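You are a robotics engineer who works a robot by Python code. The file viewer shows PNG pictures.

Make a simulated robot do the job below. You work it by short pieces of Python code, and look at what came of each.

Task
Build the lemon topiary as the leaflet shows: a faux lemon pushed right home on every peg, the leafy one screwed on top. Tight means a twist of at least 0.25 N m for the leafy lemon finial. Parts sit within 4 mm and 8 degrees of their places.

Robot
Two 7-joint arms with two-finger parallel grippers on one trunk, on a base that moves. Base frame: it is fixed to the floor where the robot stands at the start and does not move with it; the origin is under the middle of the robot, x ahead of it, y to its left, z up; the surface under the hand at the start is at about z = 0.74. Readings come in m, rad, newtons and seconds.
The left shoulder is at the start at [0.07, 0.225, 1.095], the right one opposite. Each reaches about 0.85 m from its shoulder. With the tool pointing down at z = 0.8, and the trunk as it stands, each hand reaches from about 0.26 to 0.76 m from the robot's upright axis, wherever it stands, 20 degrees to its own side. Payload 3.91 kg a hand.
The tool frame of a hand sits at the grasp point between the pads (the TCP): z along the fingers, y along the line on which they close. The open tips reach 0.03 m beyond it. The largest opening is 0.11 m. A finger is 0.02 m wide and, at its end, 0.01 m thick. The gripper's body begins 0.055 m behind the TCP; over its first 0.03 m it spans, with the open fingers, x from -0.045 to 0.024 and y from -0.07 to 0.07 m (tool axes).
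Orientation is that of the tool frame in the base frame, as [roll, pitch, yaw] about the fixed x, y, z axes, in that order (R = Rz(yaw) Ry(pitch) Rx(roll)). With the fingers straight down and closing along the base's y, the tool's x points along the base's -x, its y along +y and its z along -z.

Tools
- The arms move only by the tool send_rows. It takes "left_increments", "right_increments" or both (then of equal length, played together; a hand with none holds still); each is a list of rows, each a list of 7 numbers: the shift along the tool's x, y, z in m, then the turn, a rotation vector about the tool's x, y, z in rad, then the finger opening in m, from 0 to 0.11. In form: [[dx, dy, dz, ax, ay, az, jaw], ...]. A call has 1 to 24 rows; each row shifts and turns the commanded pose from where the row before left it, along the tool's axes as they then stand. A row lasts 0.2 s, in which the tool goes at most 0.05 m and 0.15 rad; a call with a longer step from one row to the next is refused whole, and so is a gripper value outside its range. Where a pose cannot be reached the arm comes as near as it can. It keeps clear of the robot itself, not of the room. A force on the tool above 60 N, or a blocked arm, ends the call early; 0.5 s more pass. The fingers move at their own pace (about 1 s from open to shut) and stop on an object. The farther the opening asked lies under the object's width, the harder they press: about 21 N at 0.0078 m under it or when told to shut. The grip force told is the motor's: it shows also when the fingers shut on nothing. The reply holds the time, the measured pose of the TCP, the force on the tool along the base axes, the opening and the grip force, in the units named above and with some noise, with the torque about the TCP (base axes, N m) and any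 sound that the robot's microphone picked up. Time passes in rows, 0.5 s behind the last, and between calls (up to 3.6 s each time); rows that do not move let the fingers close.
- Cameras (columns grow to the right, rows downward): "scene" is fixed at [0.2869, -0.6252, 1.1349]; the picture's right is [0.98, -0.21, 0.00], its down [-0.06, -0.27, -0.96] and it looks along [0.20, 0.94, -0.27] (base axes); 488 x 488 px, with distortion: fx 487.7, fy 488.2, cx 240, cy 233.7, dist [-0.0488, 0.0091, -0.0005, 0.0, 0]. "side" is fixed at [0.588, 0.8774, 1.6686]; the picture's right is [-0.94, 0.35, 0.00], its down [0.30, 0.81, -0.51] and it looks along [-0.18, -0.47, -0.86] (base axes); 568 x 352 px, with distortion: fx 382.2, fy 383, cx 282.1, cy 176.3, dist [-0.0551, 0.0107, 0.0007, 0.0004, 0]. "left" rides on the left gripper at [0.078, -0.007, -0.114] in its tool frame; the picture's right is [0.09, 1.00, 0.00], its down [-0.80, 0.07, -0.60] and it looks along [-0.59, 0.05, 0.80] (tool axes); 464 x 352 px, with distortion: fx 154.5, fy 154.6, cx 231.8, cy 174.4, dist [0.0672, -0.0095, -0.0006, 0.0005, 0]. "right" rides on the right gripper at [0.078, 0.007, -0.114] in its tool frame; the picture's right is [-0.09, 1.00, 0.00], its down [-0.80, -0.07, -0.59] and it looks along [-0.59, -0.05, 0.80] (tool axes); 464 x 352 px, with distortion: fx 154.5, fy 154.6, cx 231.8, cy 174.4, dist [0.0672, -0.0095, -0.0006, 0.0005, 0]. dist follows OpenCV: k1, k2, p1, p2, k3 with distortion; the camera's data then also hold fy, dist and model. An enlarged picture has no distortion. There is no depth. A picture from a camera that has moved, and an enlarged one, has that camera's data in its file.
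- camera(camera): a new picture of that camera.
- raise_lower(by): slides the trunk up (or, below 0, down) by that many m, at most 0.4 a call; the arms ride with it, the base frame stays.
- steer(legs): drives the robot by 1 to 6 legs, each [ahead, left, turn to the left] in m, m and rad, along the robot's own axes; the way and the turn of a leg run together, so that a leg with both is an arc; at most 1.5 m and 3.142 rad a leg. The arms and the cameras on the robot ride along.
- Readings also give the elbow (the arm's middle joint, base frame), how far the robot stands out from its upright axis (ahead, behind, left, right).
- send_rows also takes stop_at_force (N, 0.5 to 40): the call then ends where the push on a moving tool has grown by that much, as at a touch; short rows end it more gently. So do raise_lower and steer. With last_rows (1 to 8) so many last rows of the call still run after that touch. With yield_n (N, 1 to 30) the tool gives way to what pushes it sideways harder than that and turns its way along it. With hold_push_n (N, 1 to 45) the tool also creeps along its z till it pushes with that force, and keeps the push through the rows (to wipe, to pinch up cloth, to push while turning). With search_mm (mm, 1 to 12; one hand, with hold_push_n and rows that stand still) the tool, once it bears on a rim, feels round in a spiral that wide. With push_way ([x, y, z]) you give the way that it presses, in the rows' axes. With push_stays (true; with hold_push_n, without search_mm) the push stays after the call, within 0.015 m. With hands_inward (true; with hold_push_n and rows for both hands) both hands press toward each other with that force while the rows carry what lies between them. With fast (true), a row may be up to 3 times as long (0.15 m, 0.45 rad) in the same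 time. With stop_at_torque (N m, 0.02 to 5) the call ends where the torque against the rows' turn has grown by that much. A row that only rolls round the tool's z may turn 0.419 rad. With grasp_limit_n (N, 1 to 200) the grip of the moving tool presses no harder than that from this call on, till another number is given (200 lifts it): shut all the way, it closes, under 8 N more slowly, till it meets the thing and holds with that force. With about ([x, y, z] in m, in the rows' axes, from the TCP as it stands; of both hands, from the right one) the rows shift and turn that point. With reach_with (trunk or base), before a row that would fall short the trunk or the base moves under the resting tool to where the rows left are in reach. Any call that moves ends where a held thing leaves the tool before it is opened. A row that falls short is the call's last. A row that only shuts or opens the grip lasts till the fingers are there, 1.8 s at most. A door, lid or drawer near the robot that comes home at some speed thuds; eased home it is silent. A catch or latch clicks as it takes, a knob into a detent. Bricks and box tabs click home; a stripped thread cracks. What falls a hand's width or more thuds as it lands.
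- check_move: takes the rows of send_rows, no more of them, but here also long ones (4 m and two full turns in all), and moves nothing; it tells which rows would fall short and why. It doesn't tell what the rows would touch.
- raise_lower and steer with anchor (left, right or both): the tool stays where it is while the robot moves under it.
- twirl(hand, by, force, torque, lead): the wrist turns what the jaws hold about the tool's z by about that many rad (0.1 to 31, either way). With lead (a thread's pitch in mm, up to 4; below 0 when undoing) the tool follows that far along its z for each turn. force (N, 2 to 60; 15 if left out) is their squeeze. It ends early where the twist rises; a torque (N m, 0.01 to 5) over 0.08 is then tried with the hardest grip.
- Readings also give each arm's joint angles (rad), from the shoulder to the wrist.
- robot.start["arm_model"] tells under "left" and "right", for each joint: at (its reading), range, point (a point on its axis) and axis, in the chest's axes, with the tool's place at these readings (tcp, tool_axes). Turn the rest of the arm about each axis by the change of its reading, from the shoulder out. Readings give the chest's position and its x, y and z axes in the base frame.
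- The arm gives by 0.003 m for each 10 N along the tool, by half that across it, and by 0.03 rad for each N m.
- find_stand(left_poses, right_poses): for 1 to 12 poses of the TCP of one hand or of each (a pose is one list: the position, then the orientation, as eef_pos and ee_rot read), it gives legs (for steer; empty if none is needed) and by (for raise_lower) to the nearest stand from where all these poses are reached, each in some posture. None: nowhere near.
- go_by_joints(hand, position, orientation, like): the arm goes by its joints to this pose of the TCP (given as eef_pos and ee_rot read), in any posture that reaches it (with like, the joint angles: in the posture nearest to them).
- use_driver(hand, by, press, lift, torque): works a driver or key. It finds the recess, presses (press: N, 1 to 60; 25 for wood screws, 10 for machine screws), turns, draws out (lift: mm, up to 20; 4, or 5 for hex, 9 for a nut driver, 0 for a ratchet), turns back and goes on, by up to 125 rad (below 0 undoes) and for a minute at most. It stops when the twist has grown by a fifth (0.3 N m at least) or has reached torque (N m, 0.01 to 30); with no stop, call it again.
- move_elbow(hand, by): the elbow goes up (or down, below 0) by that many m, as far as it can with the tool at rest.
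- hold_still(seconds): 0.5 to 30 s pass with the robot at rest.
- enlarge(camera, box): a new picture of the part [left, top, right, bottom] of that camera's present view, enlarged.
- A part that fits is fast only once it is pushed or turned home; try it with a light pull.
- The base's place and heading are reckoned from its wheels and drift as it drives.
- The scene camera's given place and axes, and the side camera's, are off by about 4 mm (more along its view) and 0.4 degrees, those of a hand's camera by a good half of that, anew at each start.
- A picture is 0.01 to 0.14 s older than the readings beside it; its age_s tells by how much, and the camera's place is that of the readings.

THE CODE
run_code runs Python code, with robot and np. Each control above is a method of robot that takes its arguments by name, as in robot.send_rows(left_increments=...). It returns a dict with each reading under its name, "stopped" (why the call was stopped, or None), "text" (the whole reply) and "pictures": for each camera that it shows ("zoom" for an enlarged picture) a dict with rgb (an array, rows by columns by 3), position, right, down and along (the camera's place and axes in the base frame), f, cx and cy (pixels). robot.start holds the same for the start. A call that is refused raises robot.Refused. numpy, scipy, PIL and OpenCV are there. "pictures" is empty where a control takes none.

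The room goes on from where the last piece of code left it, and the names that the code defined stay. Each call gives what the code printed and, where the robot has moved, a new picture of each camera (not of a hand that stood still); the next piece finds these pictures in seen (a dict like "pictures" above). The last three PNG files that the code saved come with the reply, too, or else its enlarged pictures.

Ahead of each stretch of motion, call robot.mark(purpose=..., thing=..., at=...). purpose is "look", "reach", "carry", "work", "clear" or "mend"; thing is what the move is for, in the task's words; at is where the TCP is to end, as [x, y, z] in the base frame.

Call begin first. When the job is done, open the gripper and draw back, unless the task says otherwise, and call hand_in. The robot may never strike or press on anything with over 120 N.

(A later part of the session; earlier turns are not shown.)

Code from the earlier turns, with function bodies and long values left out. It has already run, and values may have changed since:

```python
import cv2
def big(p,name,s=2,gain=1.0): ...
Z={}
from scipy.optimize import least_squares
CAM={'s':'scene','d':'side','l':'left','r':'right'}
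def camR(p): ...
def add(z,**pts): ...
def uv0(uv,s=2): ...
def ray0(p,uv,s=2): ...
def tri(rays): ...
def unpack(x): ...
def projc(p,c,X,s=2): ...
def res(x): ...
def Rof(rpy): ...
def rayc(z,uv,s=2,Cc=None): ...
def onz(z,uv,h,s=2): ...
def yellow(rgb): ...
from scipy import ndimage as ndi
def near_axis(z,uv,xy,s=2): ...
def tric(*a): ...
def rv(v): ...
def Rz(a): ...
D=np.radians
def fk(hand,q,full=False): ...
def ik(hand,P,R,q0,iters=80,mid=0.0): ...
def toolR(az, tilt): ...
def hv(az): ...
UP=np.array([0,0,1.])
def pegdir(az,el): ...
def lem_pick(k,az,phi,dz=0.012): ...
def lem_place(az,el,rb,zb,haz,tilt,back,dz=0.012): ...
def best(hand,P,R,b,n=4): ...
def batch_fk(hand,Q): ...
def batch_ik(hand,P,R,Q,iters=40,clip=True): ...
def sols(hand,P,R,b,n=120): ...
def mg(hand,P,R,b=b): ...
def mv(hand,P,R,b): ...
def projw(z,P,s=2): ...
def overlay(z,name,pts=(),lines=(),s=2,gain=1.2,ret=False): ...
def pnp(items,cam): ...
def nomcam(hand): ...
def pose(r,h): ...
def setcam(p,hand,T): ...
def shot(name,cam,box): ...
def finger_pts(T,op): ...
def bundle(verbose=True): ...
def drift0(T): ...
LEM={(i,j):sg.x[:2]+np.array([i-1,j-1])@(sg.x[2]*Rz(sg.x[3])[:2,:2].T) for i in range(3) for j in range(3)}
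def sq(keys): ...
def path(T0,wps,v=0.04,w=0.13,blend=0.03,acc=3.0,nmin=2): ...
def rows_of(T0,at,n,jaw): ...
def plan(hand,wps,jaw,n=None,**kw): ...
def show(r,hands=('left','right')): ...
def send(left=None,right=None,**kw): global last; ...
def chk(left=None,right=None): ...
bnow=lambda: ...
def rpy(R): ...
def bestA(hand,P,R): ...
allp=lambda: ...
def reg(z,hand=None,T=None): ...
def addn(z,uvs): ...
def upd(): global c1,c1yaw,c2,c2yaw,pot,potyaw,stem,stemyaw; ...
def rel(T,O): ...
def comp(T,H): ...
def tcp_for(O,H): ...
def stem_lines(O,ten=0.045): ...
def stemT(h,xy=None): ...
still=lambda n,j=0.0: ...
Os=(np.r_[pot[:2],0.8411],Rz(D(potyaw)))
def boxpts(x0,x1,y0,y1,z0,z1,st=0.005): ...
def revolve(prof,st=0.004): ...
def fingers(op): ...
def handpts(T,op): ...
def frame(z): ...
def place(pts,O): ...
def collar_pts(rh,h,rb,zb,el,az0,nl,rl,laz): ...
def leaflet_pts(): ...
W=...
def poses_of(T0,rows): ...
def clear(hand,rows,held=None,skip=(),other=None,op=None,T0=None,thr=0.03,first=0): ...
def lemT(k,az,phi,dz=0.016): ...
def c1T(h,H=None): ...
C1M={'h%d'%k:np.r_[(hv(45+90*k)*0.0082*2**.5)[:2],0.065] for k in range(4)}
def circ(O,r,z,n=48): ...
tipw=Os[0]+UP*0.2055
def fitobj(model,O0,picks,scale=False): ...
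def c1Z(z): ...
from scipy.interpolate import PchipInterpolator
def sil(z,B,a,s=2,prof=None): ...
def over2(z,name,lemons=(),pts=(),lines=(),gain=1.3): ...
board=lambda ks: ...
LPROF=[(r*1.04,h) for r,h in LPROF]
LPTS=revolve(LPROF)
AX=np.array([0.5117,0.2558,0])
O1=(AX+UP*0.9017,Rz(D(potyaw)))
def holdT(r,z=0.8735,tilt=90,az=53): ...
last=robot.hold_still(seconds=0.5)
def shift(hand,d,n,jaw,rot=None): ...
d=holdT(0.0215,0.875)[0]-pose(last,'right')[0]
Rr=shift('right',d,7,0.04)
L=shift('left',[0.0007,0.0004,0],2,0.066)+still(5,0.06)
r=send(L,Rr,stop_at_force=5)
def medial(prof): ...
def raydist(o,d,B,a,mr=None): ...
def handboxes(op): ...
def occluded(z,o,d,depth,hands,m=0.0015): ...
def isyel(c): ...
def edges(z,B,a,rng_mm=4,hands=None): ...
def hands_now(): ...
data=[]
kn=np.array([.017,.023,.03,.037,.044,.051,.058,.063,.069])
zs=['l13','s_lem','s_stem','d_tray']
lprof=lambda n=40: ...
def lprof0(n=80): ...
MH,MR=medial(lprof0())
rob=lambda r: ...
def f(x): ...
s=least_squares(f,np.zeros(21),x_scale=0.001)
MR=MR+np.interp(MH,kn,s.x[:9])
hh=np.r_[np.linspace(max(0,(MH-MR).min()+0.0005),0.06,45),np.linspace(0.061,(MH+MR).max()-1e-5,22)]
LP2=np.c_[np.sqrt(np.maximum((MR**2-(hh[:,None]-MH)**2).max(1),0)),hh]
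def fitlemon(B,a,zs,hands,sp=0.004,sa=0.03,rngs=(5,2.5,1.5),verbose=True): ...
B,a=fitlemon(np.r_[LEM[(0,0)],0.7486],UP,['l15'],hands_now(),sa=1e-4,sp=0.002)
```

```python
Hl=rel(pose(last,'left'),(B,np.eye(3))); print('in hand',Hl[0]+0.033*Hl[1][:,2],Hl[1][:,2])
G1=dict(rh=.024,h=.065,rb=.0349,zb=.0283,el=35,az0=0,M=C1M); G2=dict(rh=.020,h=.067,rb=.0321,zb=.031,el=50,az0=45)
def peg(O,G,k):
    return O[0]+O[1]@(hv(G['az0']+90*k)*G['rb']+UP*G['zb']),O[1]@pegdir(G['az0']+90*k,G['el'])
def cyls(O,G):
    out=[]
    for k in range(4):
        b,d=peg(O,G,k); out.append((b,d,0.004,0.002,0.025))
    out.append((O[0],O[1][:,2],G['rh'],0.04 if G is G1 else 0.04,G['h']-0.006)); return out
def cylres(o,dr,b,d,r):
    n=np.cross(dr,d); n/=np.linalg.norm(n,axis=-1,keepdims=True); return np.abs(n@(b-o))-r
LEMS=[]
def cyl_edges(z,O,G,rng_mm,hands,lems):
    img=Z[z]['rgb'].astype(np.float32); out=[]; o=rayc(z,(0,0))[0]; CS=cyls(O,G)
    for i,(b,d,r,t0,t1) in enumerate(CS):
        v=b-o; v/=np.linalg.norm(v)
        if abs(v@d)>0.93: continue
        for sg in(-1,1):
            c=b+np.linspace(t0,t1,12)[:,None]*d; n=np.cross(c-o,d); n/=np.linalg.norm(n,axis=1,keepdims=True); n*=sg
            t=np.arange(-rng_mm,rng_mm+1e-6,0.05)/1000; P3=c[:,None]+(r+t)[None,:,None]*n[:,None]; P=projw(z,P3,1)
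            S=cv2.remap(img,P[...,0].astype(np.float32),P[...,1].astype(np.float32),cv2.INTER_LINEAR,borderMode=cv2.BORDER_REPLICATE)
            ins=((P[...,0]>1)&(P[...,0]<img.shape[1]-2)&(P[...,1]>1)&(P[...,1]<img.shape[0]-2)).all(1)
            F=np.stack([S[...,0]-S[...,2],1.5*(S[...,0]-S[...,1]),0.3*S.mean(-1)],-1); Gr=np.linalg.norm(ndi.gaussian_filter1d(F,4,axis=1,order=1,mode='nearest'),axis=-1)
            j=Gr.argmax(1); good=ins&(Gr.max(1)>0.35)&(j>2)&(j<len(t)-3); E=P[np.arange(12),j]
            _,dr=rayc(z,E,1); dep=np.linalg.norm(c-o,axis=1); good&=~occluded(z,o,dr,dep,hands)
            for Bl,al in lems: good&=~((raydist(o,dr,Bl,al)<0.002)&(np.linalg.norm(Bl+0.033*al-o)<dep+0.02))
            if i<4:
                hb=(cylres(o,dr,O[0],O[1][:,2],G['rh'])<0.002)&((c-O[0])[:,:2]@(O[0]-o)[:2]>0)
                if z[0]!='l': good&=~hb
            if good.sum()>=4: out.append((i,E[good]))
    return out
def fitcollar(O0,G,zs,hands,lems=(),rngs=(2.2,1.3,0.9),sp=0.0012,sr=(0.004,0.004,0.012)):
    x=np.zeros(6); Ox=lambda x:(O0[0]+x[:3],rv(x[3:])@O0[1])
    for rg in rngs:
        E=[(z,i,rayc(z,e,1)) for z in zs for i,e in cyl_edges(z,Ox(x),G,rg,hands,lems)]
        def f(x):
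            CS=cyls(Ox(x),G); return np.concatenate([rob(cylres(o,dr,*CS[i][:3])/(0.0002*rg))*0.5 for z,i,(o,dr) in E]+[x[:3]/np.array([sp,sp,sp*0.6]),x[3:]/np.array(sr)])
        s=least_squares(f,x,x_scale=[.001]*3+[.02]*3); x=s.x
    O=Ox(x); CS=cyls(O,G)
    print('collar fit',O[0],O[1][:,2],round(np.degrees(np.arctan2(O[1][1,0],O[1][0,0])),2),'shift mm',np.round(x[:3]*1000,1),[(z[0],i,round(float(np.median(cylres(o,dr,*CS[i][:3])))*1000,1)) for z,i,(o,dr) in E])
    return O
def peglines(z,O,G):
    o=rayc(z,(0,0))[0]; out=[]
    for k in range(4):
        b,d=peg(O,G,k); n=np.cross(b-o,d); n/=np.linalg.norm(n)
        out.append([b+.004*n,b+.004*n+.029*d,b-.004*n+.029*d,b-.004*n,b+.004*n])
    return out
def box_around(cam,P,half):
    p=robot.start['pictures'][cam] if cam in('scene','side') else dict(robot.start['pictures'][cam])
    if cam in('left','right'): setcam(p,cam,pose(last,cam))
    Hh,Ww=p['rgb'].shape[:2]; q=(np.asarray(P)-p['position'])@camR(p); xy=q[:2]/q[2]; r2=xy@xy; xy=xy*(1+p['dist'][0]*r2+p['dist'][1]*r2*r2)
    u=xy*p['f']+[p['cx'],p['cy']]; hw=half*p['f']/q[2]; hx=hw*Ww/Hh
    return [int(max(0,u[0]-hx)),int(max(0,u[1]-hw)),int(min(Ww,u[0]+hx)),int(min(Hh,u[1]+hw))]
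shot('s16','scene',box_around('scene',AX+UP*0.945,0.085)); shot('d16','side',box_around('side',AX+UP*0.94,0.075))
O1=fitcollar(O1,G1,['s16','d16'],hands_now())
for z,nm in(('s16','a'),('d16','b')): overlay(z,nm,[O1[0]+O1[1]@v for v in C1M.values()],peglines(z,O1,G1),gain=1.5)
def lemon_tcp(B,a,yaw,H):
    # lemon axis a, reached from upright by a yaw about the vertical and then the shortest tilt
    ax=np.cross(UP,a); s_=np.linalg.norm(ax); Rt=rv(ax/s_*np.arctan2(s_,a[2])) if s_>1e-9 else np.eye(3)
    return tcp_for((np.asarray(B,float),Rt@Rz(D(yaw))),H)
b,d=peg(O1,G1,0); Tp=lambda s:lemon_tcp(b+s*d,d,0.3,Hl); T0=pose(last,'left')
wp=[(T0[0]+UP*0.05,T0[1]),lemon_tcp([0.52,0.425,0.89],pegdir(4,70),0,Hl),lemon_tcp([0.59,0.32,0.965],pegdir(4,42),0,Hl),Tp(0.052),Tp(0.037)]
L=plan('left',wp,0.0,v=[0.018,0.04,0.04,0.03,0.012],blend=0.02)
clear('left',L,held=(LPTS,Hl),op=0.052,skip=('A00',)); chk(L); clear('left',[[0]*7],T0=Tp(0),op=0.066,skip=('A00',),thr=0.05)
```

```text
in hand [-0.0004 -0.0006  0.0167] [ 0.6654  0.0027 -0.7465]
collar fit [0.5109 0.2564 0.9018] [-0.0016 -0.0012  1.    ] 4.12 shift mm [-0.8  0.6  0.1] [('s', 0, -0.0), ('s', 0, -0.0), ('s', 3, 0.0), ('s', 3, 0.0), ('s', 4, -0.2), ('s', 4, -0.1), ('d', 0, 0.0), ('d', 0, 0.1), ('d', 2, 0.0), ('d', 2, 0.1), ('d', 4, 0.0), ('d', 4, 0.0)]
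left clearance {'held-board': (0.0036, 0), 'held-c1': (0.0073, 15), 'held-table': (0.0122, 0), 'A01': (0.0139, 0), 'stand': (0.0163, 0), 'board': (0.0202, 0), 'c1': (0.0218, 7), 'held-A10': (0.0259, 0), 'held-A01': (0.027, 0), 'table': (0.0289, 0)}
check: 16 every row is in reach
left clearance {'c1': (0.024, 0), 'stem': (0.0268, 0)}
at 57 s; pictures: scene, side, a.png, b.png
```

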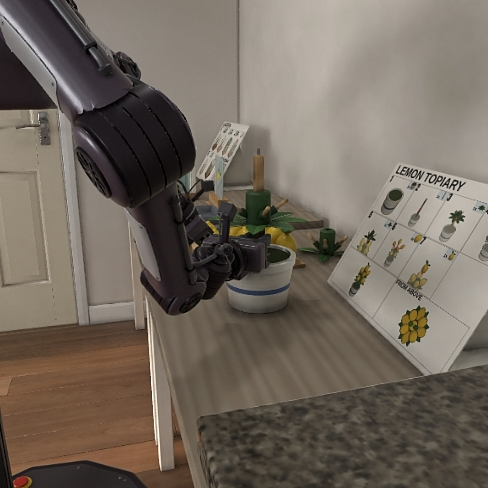

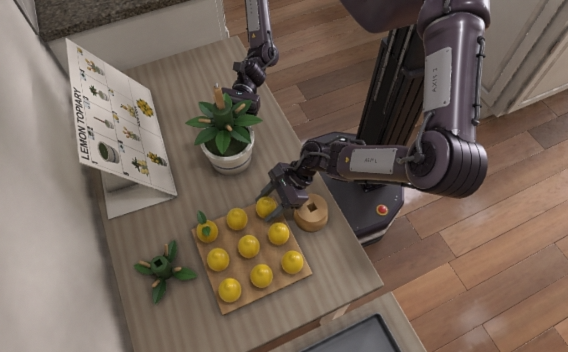

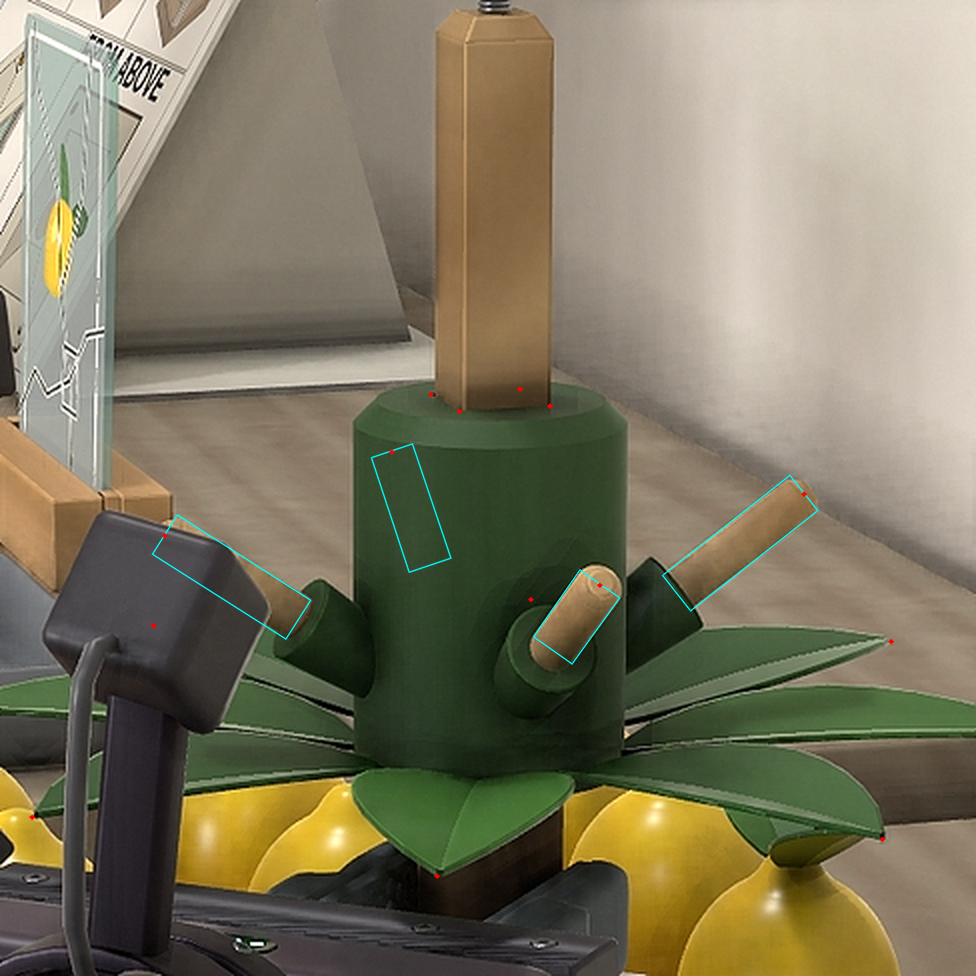

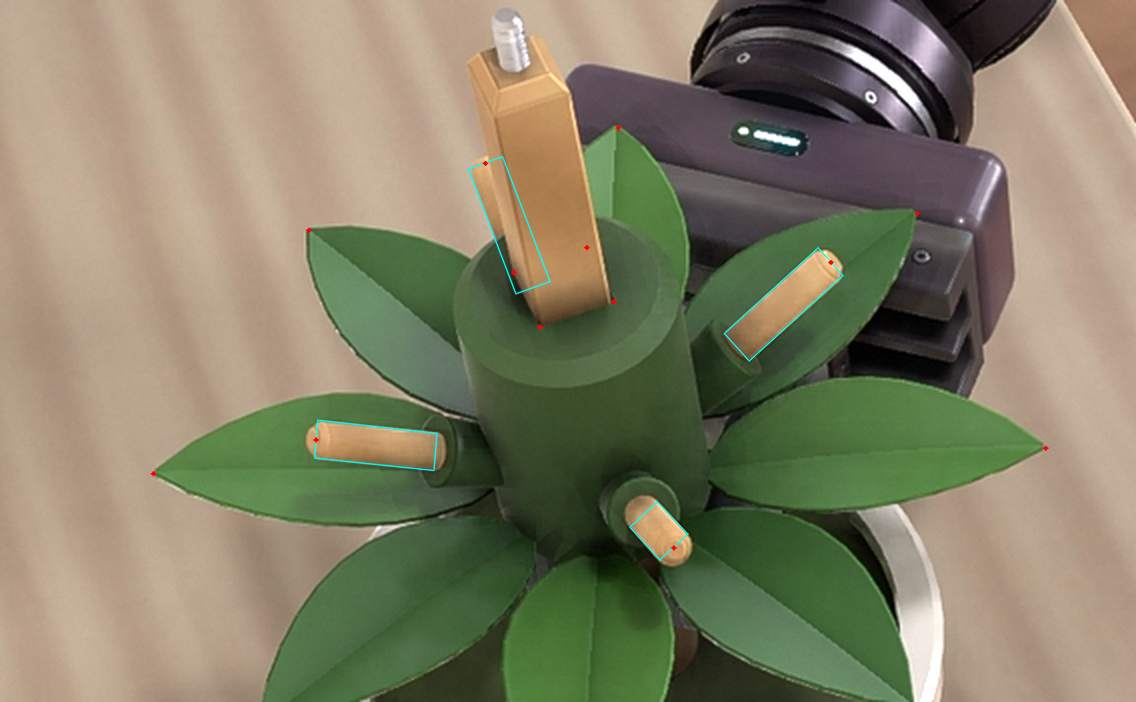

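```python
robot.mark(purpose='carry',thing='faux lemon 1',at=[float(a) for a in Tp(0.037)[0]])
r=send(shift('left',[0,0,0.036],5,0.0),stop_at_force=6)
def held(): O=comp(pose(last,'left'),Hl); return O[0],O[1][:,2]
B,a=held()
shot('d17','side',box_around('side',B+0.01*UP,0.06)); shot('l17','left',[150,60,320,200]); shot('r17','right',[40,100,200,220])
B2,a2=fitlemon(B,a,['l17','d17'],hands_now(),sa=0.01,sp=0.002)
over2('d17','a',[(B2,a2)]); over2('l17','b',[(B2,a2)]); over2('r17','c',[(B2,a2)])
```

```text
left P [0.4658 0.4597 0.8288] z [ 0.667   0.0432 -0.7438] xaz 3.8 F [0.8, -0.4, 0.4] T [-0.03, 0.0, -0.01] op 0.0518 grip 20.8 q [ 0.98  1.11 -2.09  1.98  0.33 -0.87 -1.55]
right P [0.4986 0.2392 0.8749] z [ 0.6031  0.7977 -0.0018] xaz 57.0 F [1.7, -1.2, 0.5] T [0.02, -0.03, -0.02] op 0.026 grip 21.2 q [ 0.7   0.54 -1.95  1.41  0.87  0.18 -2.17]
  > left joints allow a turn about the tool's z of: [1.745, -6.109]
  t 59.0 chest z 1.3025
lemon fit {'l17': (96, 0.45), 'd17': (84, 0.16)} centre shift mm [-1.3 -0.1  3.2] axis change deg [-0.  -0.1 -0. ] sd [0.08 0.14 0.23 0.51 0.54]
at 59 s; pictures: scene, right, left, side, a.png, b.png, c.png
```

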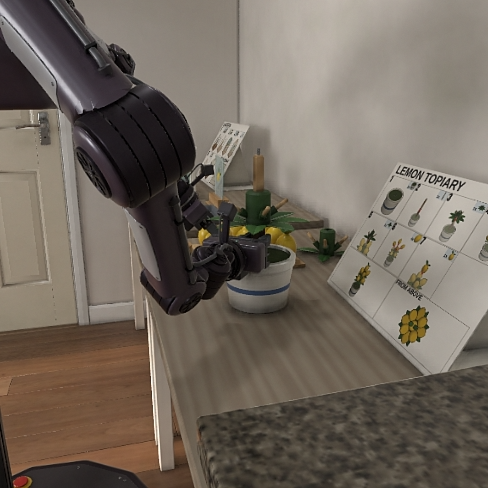

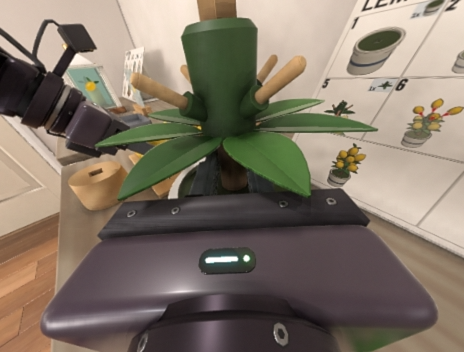

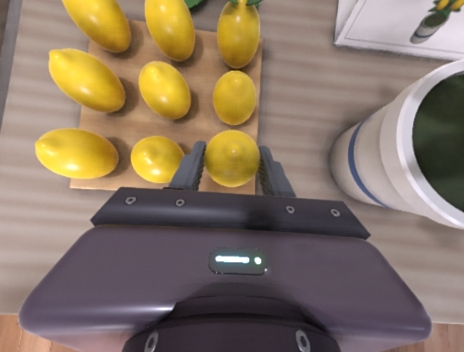

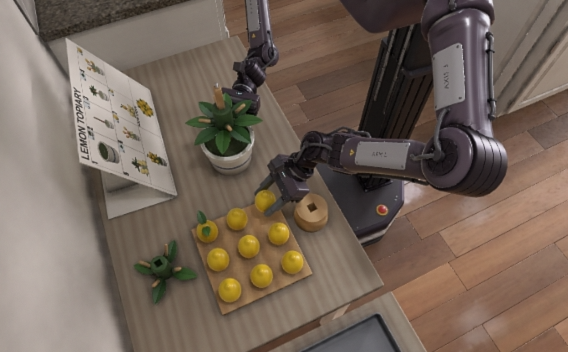

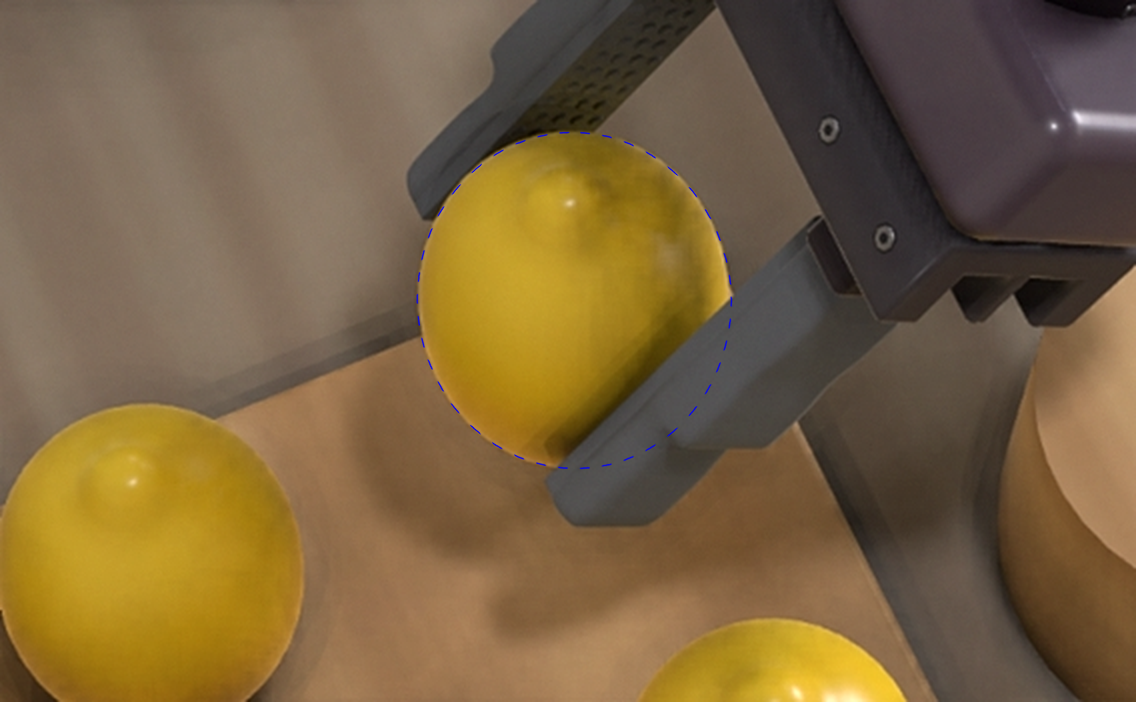

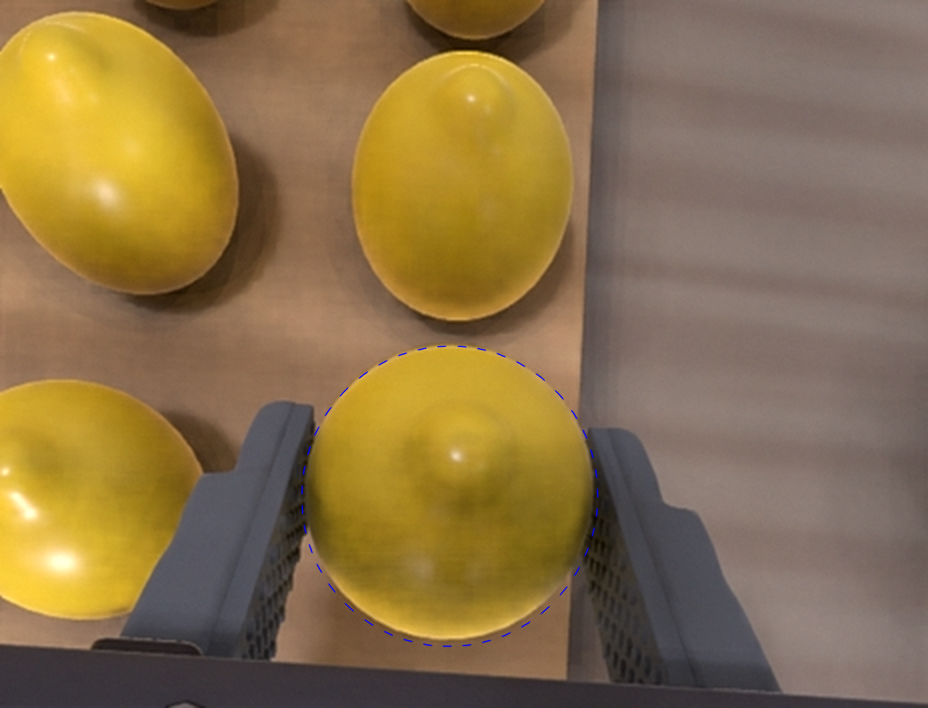

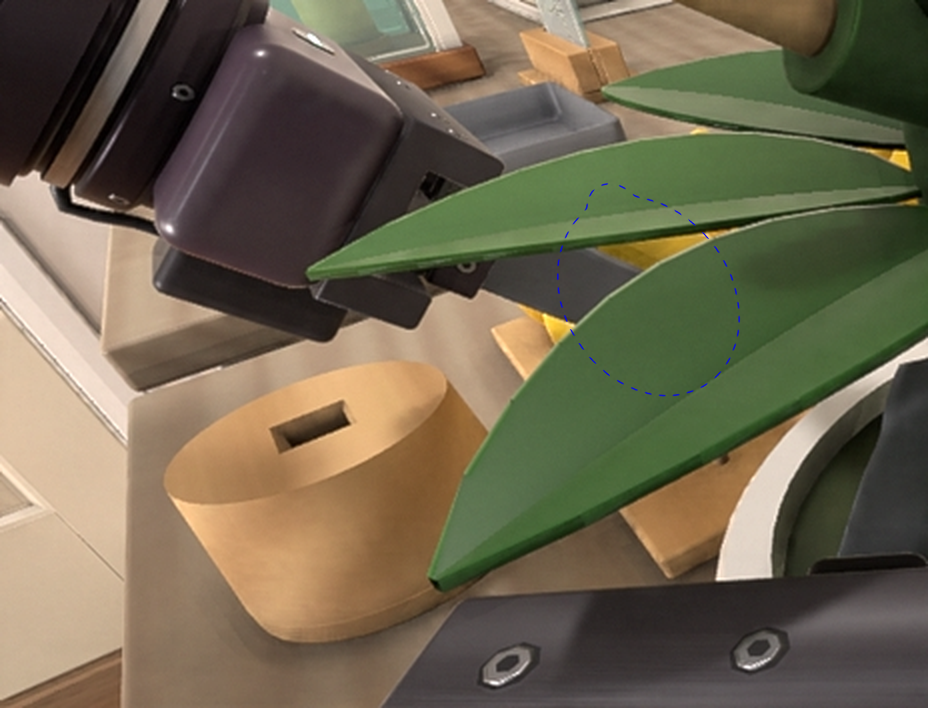

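```python
T0=pose(last,'left')
wp=[(T0[0]+UP*0.02,T0[1]),lemon_tcp([0.52,0.425,0.89],pegdir(4,70),0,Hl),lemon_tcp([0.595,0.32,0.967],pegdir(4,42),0,Hl),Tp(0.054),Tp(0.039)]
L=plan('left',wp,0.0,v=[0.03,0.04,0.04,0.03,0.012],blend=0.02)
clear('left',L,held=(LPTS,Hl),op=0.052,skip=('A00',)); c=chk(L)
W.pop('A00')
def align(k,G,O,tag,pics=True,zs='sd',sa=0.02):
    b,d=peg(O,G,k); B,a=held(); mid=0.5*(B+0.045*a+b)
    names=[]
    for c_ in zs: shot(c_+tag,CAM[c_],box_around(CAM[c_],0.65*mid+0.35*(O[0]+0.04*UP),0.085 if c_=='s' else 0.07)); names.append(c_+tag)
    B,a=fitlemon(B,a,names,hands_now(),sa=sa,sp=0.002)
    O=fitcollar(O,G,names,hands_now(),LEMS+[(B,a)]); b,d=peg(O,G,k)
    s_=(B-b)@d; e=B-b-s_*d; t=np.cross(UP,d); t/=np.linalg.norm(t); n=np.cross(d,t)
    print('along %.1f mm; off tangential %.1f, normal %.1f mm; tilt tangential %.1f, normal %.1f deg'%(s_*1000,e@t*1000,e@n*1000,np.degrees(a@t),np.degrees(a@n)))
    if pics:
        for z,nm in zip(names,'ab'): over2(z,nm,[(B,a)],[B,B+0.073*a],peglines(z,O,G)+[([b,b+0.12*d],(255,0,255))],gain=1.5)
    return B,a,O
if 'every row' in c['text']:
    send(L+still(1))
    B,a,O1=align(0,G1,O1,'18')
    shot('l18','left',[120,40,350,200]); Bh,ah=held(); over2('l18','c',[(Bh,ah)],[],peglines('l18',O1,G1))
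```

```text
left clearance {'held-c1': (0.0093, 13), 'c1': (0.02, 5), 'A01': (0.0219, 0)}
check: 14 every row is in reach
left P [0.6074 0.262  0.9882] z [-0.2263 -0.0174 -0.9739] xaz 4.2 F [-0.2, 0.3, 0.0] T [-0.01, 0.01, 0.0] op 0.0518 grip 21.4 q [ 1.72 -0.02 -2.18  0.91 -1.29  0.68 -0.6 ]
right P [0.4982 0.2373 0.8734] z [ 0.603   0.7978 -0.0017] xaz 38.7 F [1.5, 0.7, 0.9] T [0.01, -0.06, -0.03] op 0.026 grip 21.3 q [ 0.7   0.54 -1.95  1.42  0.87  0.18 -2.18]
  > left joints allow a turn about the tool's z of: [2.793, -3.665]
  t 62.9 chest z 1.3017
lemon fit {'s18': (97, 0.17), 'd18': (62, 0.1)} centre shift mm [-1.1 -0.  -0.9] axis change deg [ 0.4  0.1 -0.6] sd [0.09 0.16 0.1  0.63 0.88]
collar fit [0.5109 0.2555 0.9018] [-0.0022 -0.0023  1.    ] 4.15 shift mm [ 0.  -0.8 -0.1] [('s', 0, -0.1), ('s', 0, -0.1), ('s', 3, 0.0), ('s', 3, 0.1), ('s', 4, -0.2), ('s', 4, -0.1), ('d', 0, 0.0), ('d', 0, 0.0), ('d', 2, 0.0), ('d', 2, 0.1), ('d', 4, 0.0), ('d', 4, 0.0)]
along 36.9 mm; off tangential 0.2, normal 1.4 mm; tilt tangential 0.1, normal -0.7 deg
at 63 s; pictures: scene, right, left, side, a.png, b.png, c.png
```

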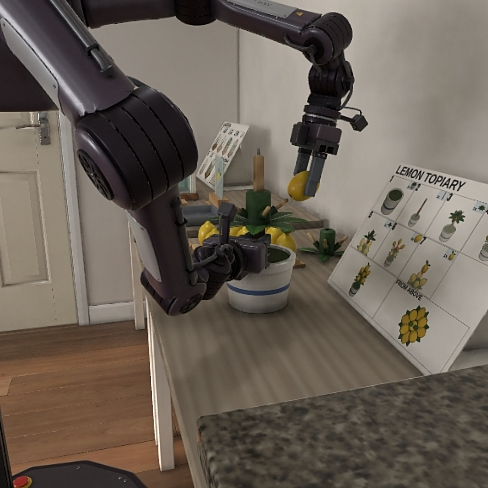

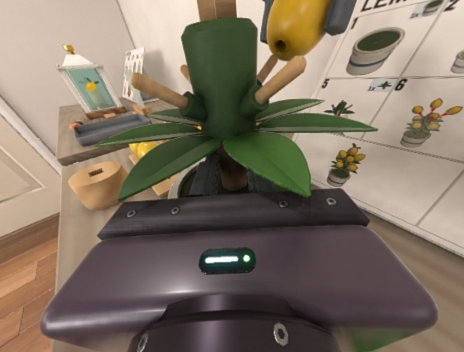

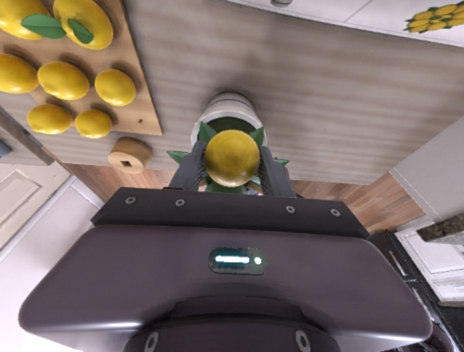

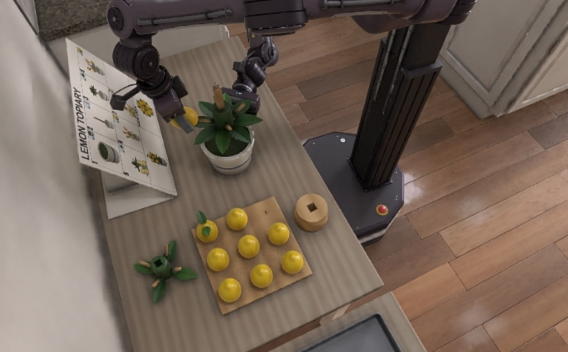

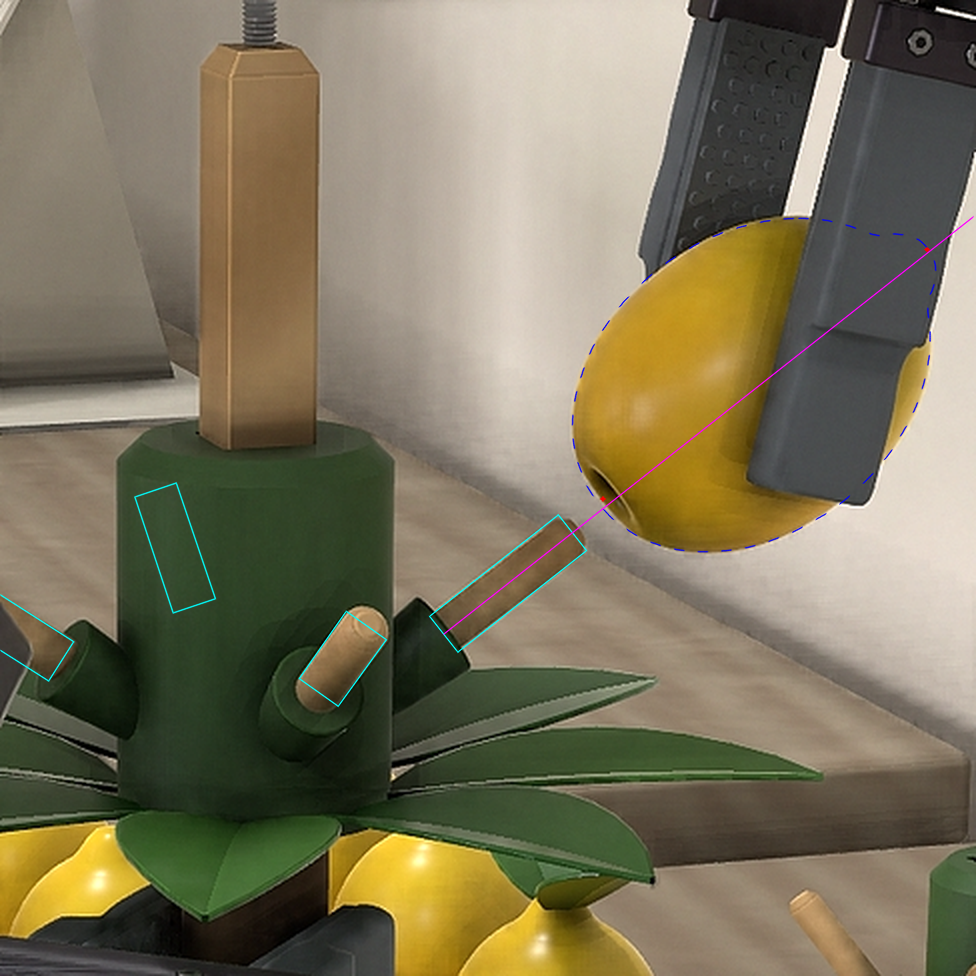

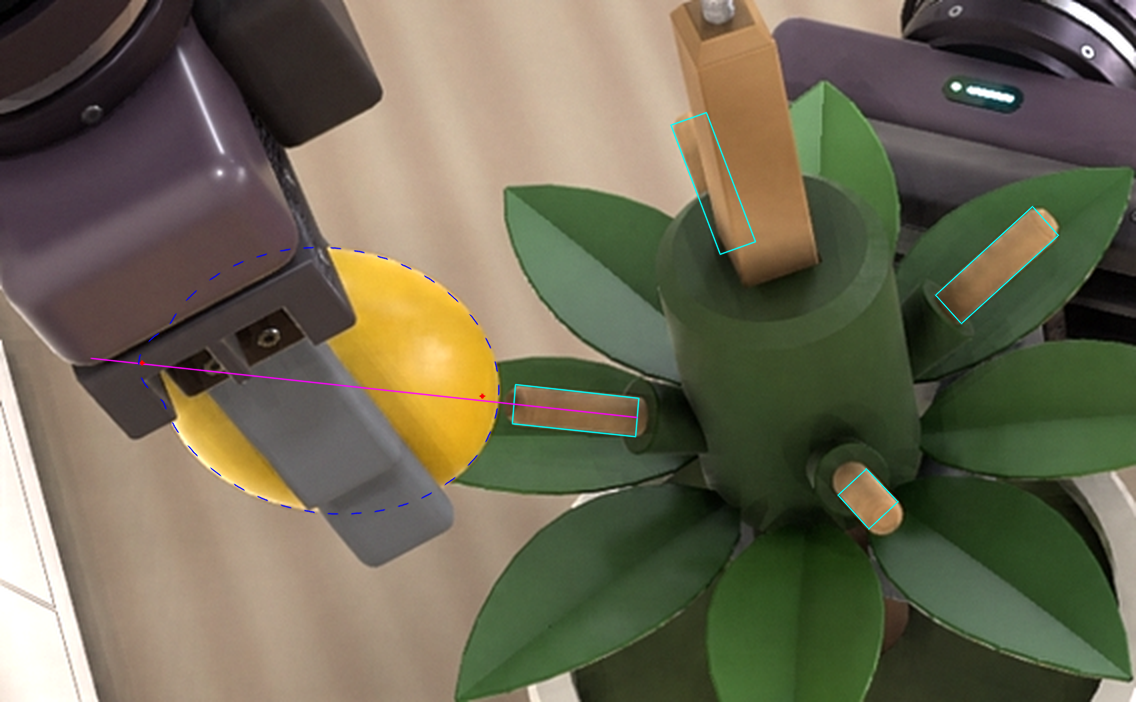

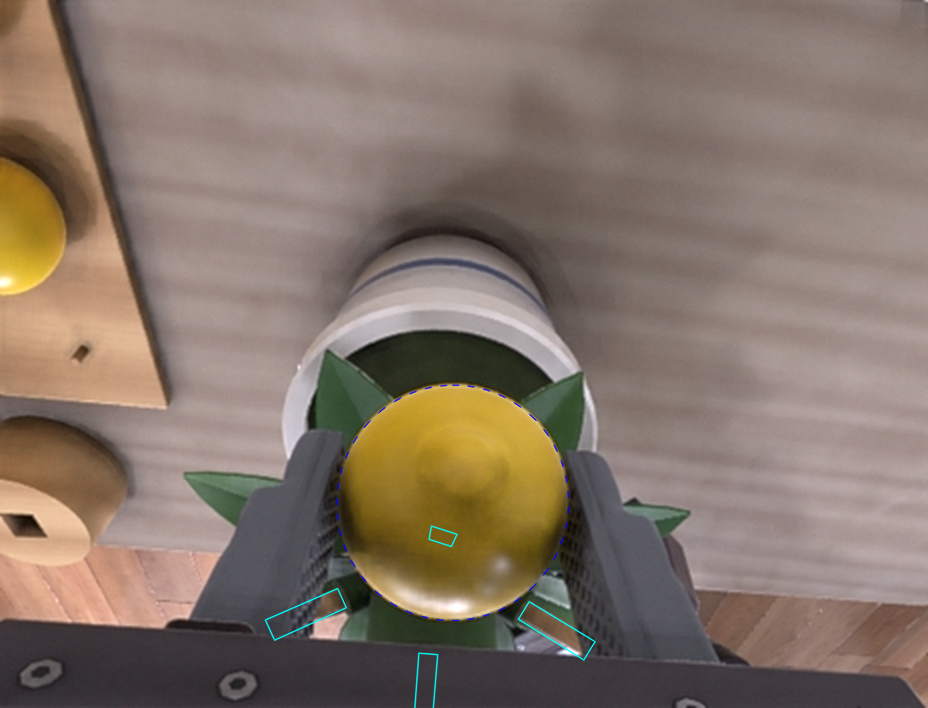

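```python
def insert_rows(B,a,b,d,s_end,step=0.004,rot=True):
    T0=pose(last,'left'); s0=(B-b)@d; c=B+0.02*a; e=(c-b)-((c-b)@d)*d
    ax=np.cross(a,d) if rot else np.zeros(3)
    def T(s,k):
        R=rv(ax*k); return c+R@(T0[0]-c)-e*k-(s0-s)*d,R@T0[1]
    n=max(2,int(np.ceil((s0-s_end)/step))); ss=np.linspace(s0,s_end,n+1)
    return rows_of(T0,lambda u:T(s0+(s_end-s0)*u,min(1,u*n/1.5)),n,0.0)
b,d=peg(O1,G1,0)
robot.mark(purpose='work',thing='faux lemon 1',at=[float(x) for x in Tp(0)[0]])
r=send(insert_rows(B,a,b,d,-0.003,rot=False),stop_at_force=8)
B,a,O1=align(0,G1,O1,'19')
```

```text
left P [0.575  0.2612 0.967 ] z [-0.2253 -0.0175 -0.9741] xaz 4.3 F [3.0, 0.3, 1.5] T [0.02, -0.03, 0.0] op 0.0518 grip 21.4 q [ 1.69  0.09 -2.11  1.11 -1.25  0.54 -0.49]
right P [0.498  0.2372 0.8734] z [ 0.6023  0.7983 -0.0002] xaz 135.7 F [0.4, 0.2, 1.4] T [0.05, -0.13, -0.02] op 0.026 grip 20.5 q [ 0.7   0.54 -1.95  1.42  0.88  0.18 -2.18]
  > left joints allow a turn about the tool's z of: [2.793, -3.491]
  t 65.4 chest z 1.3017
lemon fit {'s19': (88, 0.17), 'd19': (58, 0.09)} centre shift mm [ 0.2 -1.1 -2.1] axis change deg [ 0.4 -0.1 -0.5] sd [0.1  0.17 0.12 0.61 0.85]
collar fit [0.5104 0.2557 0.9018] [-0.0023 -0.0027  1.    ] 4.28 shift mm [-0.5  0.1  0. ] [('s', 3, 0.0), ('s', 3, 0.0), ('s', 4, -0.1), ('s', 4, -0.1), ('d', 2, 0.0), ('d', 2, 0.1), ('d', 4, -0.1), ('d', 4, -0.0)]
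along -1.1 mm; off tangential 0.3, normal 0.6 mm; tilt tangential -0.1, normal -0.5 deg
at 65 s; pictures: scene, right, left, side, a.png, b.png
```

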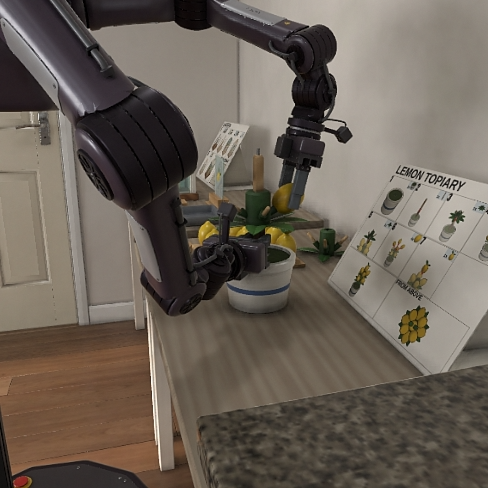

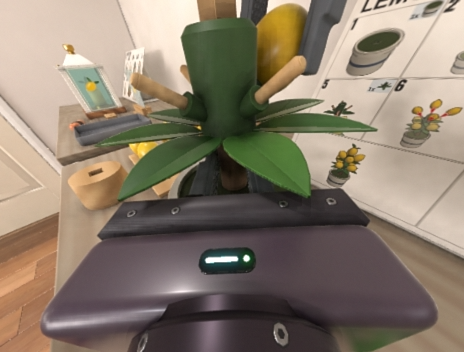

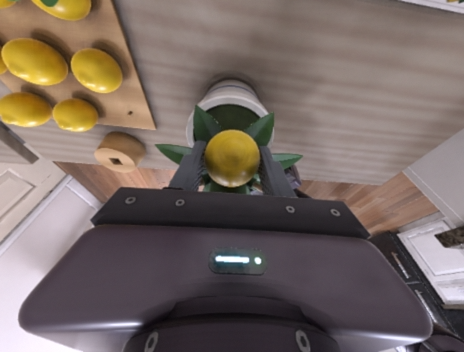

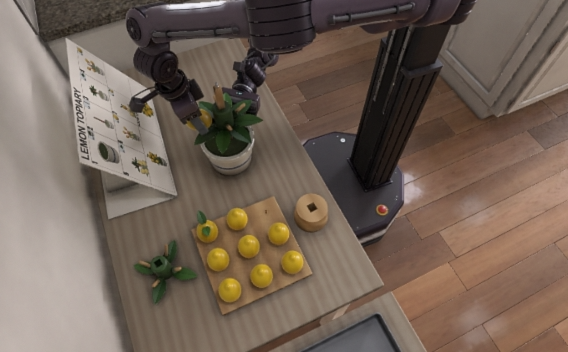

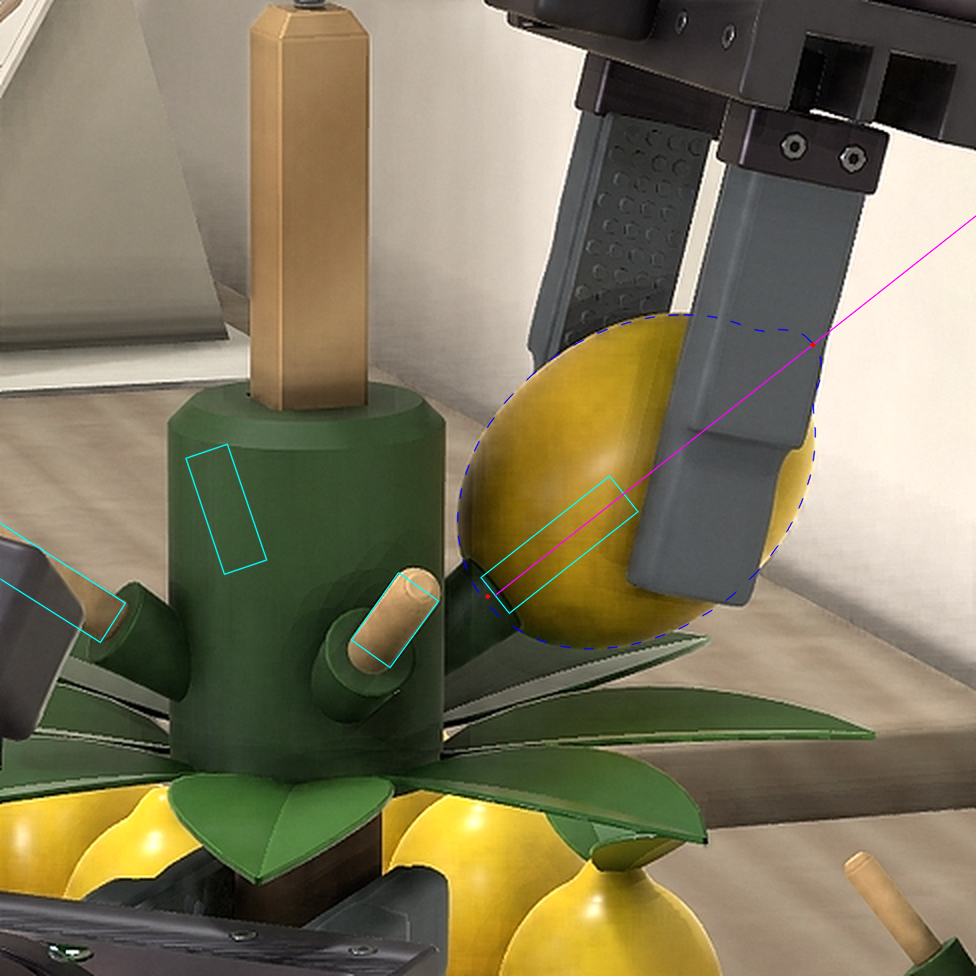

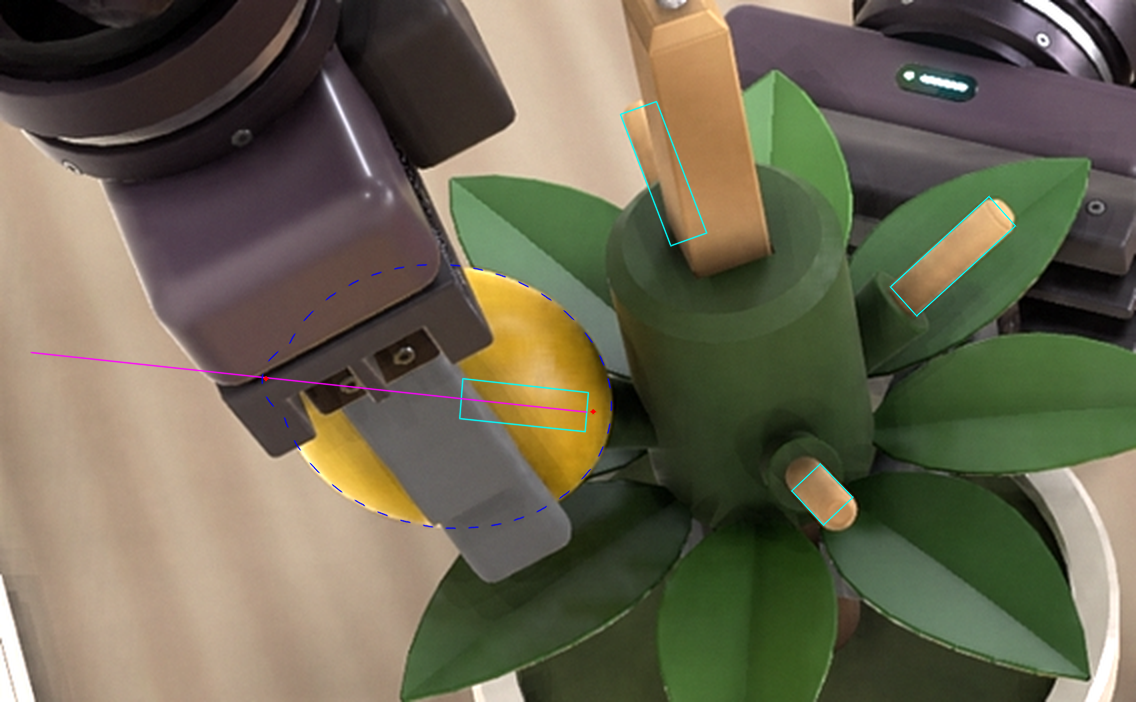

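```python
def along(dist,n,d,jaw=0.0): return shift('left',d*dist,n,jaw)
b,d=peg(O1,G1,0)
r=send(along(-0.004,3,d)+still(2)); print('axial N',np.array(r['left_wrist_force'])@d)
B,a,O1p=align(0,G1,O1,'20')
```

```text
left P [0.5742 0.2595 0.9657] z [-0.2205 -0.0168 -0.9752] xaz 4.2 F [5.8, 1.5, 6.0] T [0.01, -0.07, 0.0] op 0.0518 grip 20.9 q [ 1.7   0.09 -2.1   1.12 -1.25  0.53 -0.48]
right P [0.4973 0.238  0.8752] z [0.6023 0.7983 0.0006] xaz 150.3 F [-0.6, 0.1, 0.9] T [-0.05, -0.23, -0.02] op 0.026 grip 21.0 q [ 0.7   0.54 -1.95  1.42  0.88  0.18 -2.18]
  > left joints allow a turn about the tool's z of: [2.793, -3.491]
  t 66.4 chest z 1.3017
axial N 8.273254368793046
lemon fit {'s20': (88, 0.17), 'd20': (58, 0.11)} centre shift mm [-0.2  0.  -0.5] axis change deg [ 0.4  0.  -0.6] sd [0.1  0.17 0.11 0.62 0.88]
collar fit [0.5092 0.2553 0.9017] [-0.0036 -0.0032  1.    ] 4.53 shift mm [-1.2 -0.4 -0.1] [('s', 3, 0.0), ('s', 3, 0.0), ('s', 4, -0.2), ('s', 4, -0.1), ('d', 2, 0.0), ('d', 2, 0.0), ('d', 4, -0.1), ('d', 4, 0.0)]
along -0.9 mm; off tangential 0.0, normal 0.7 mm; tilt tangential -0.3, normal -0.4 deg
at 66 s; pictures: scene, right, side, a.png, b.png
```

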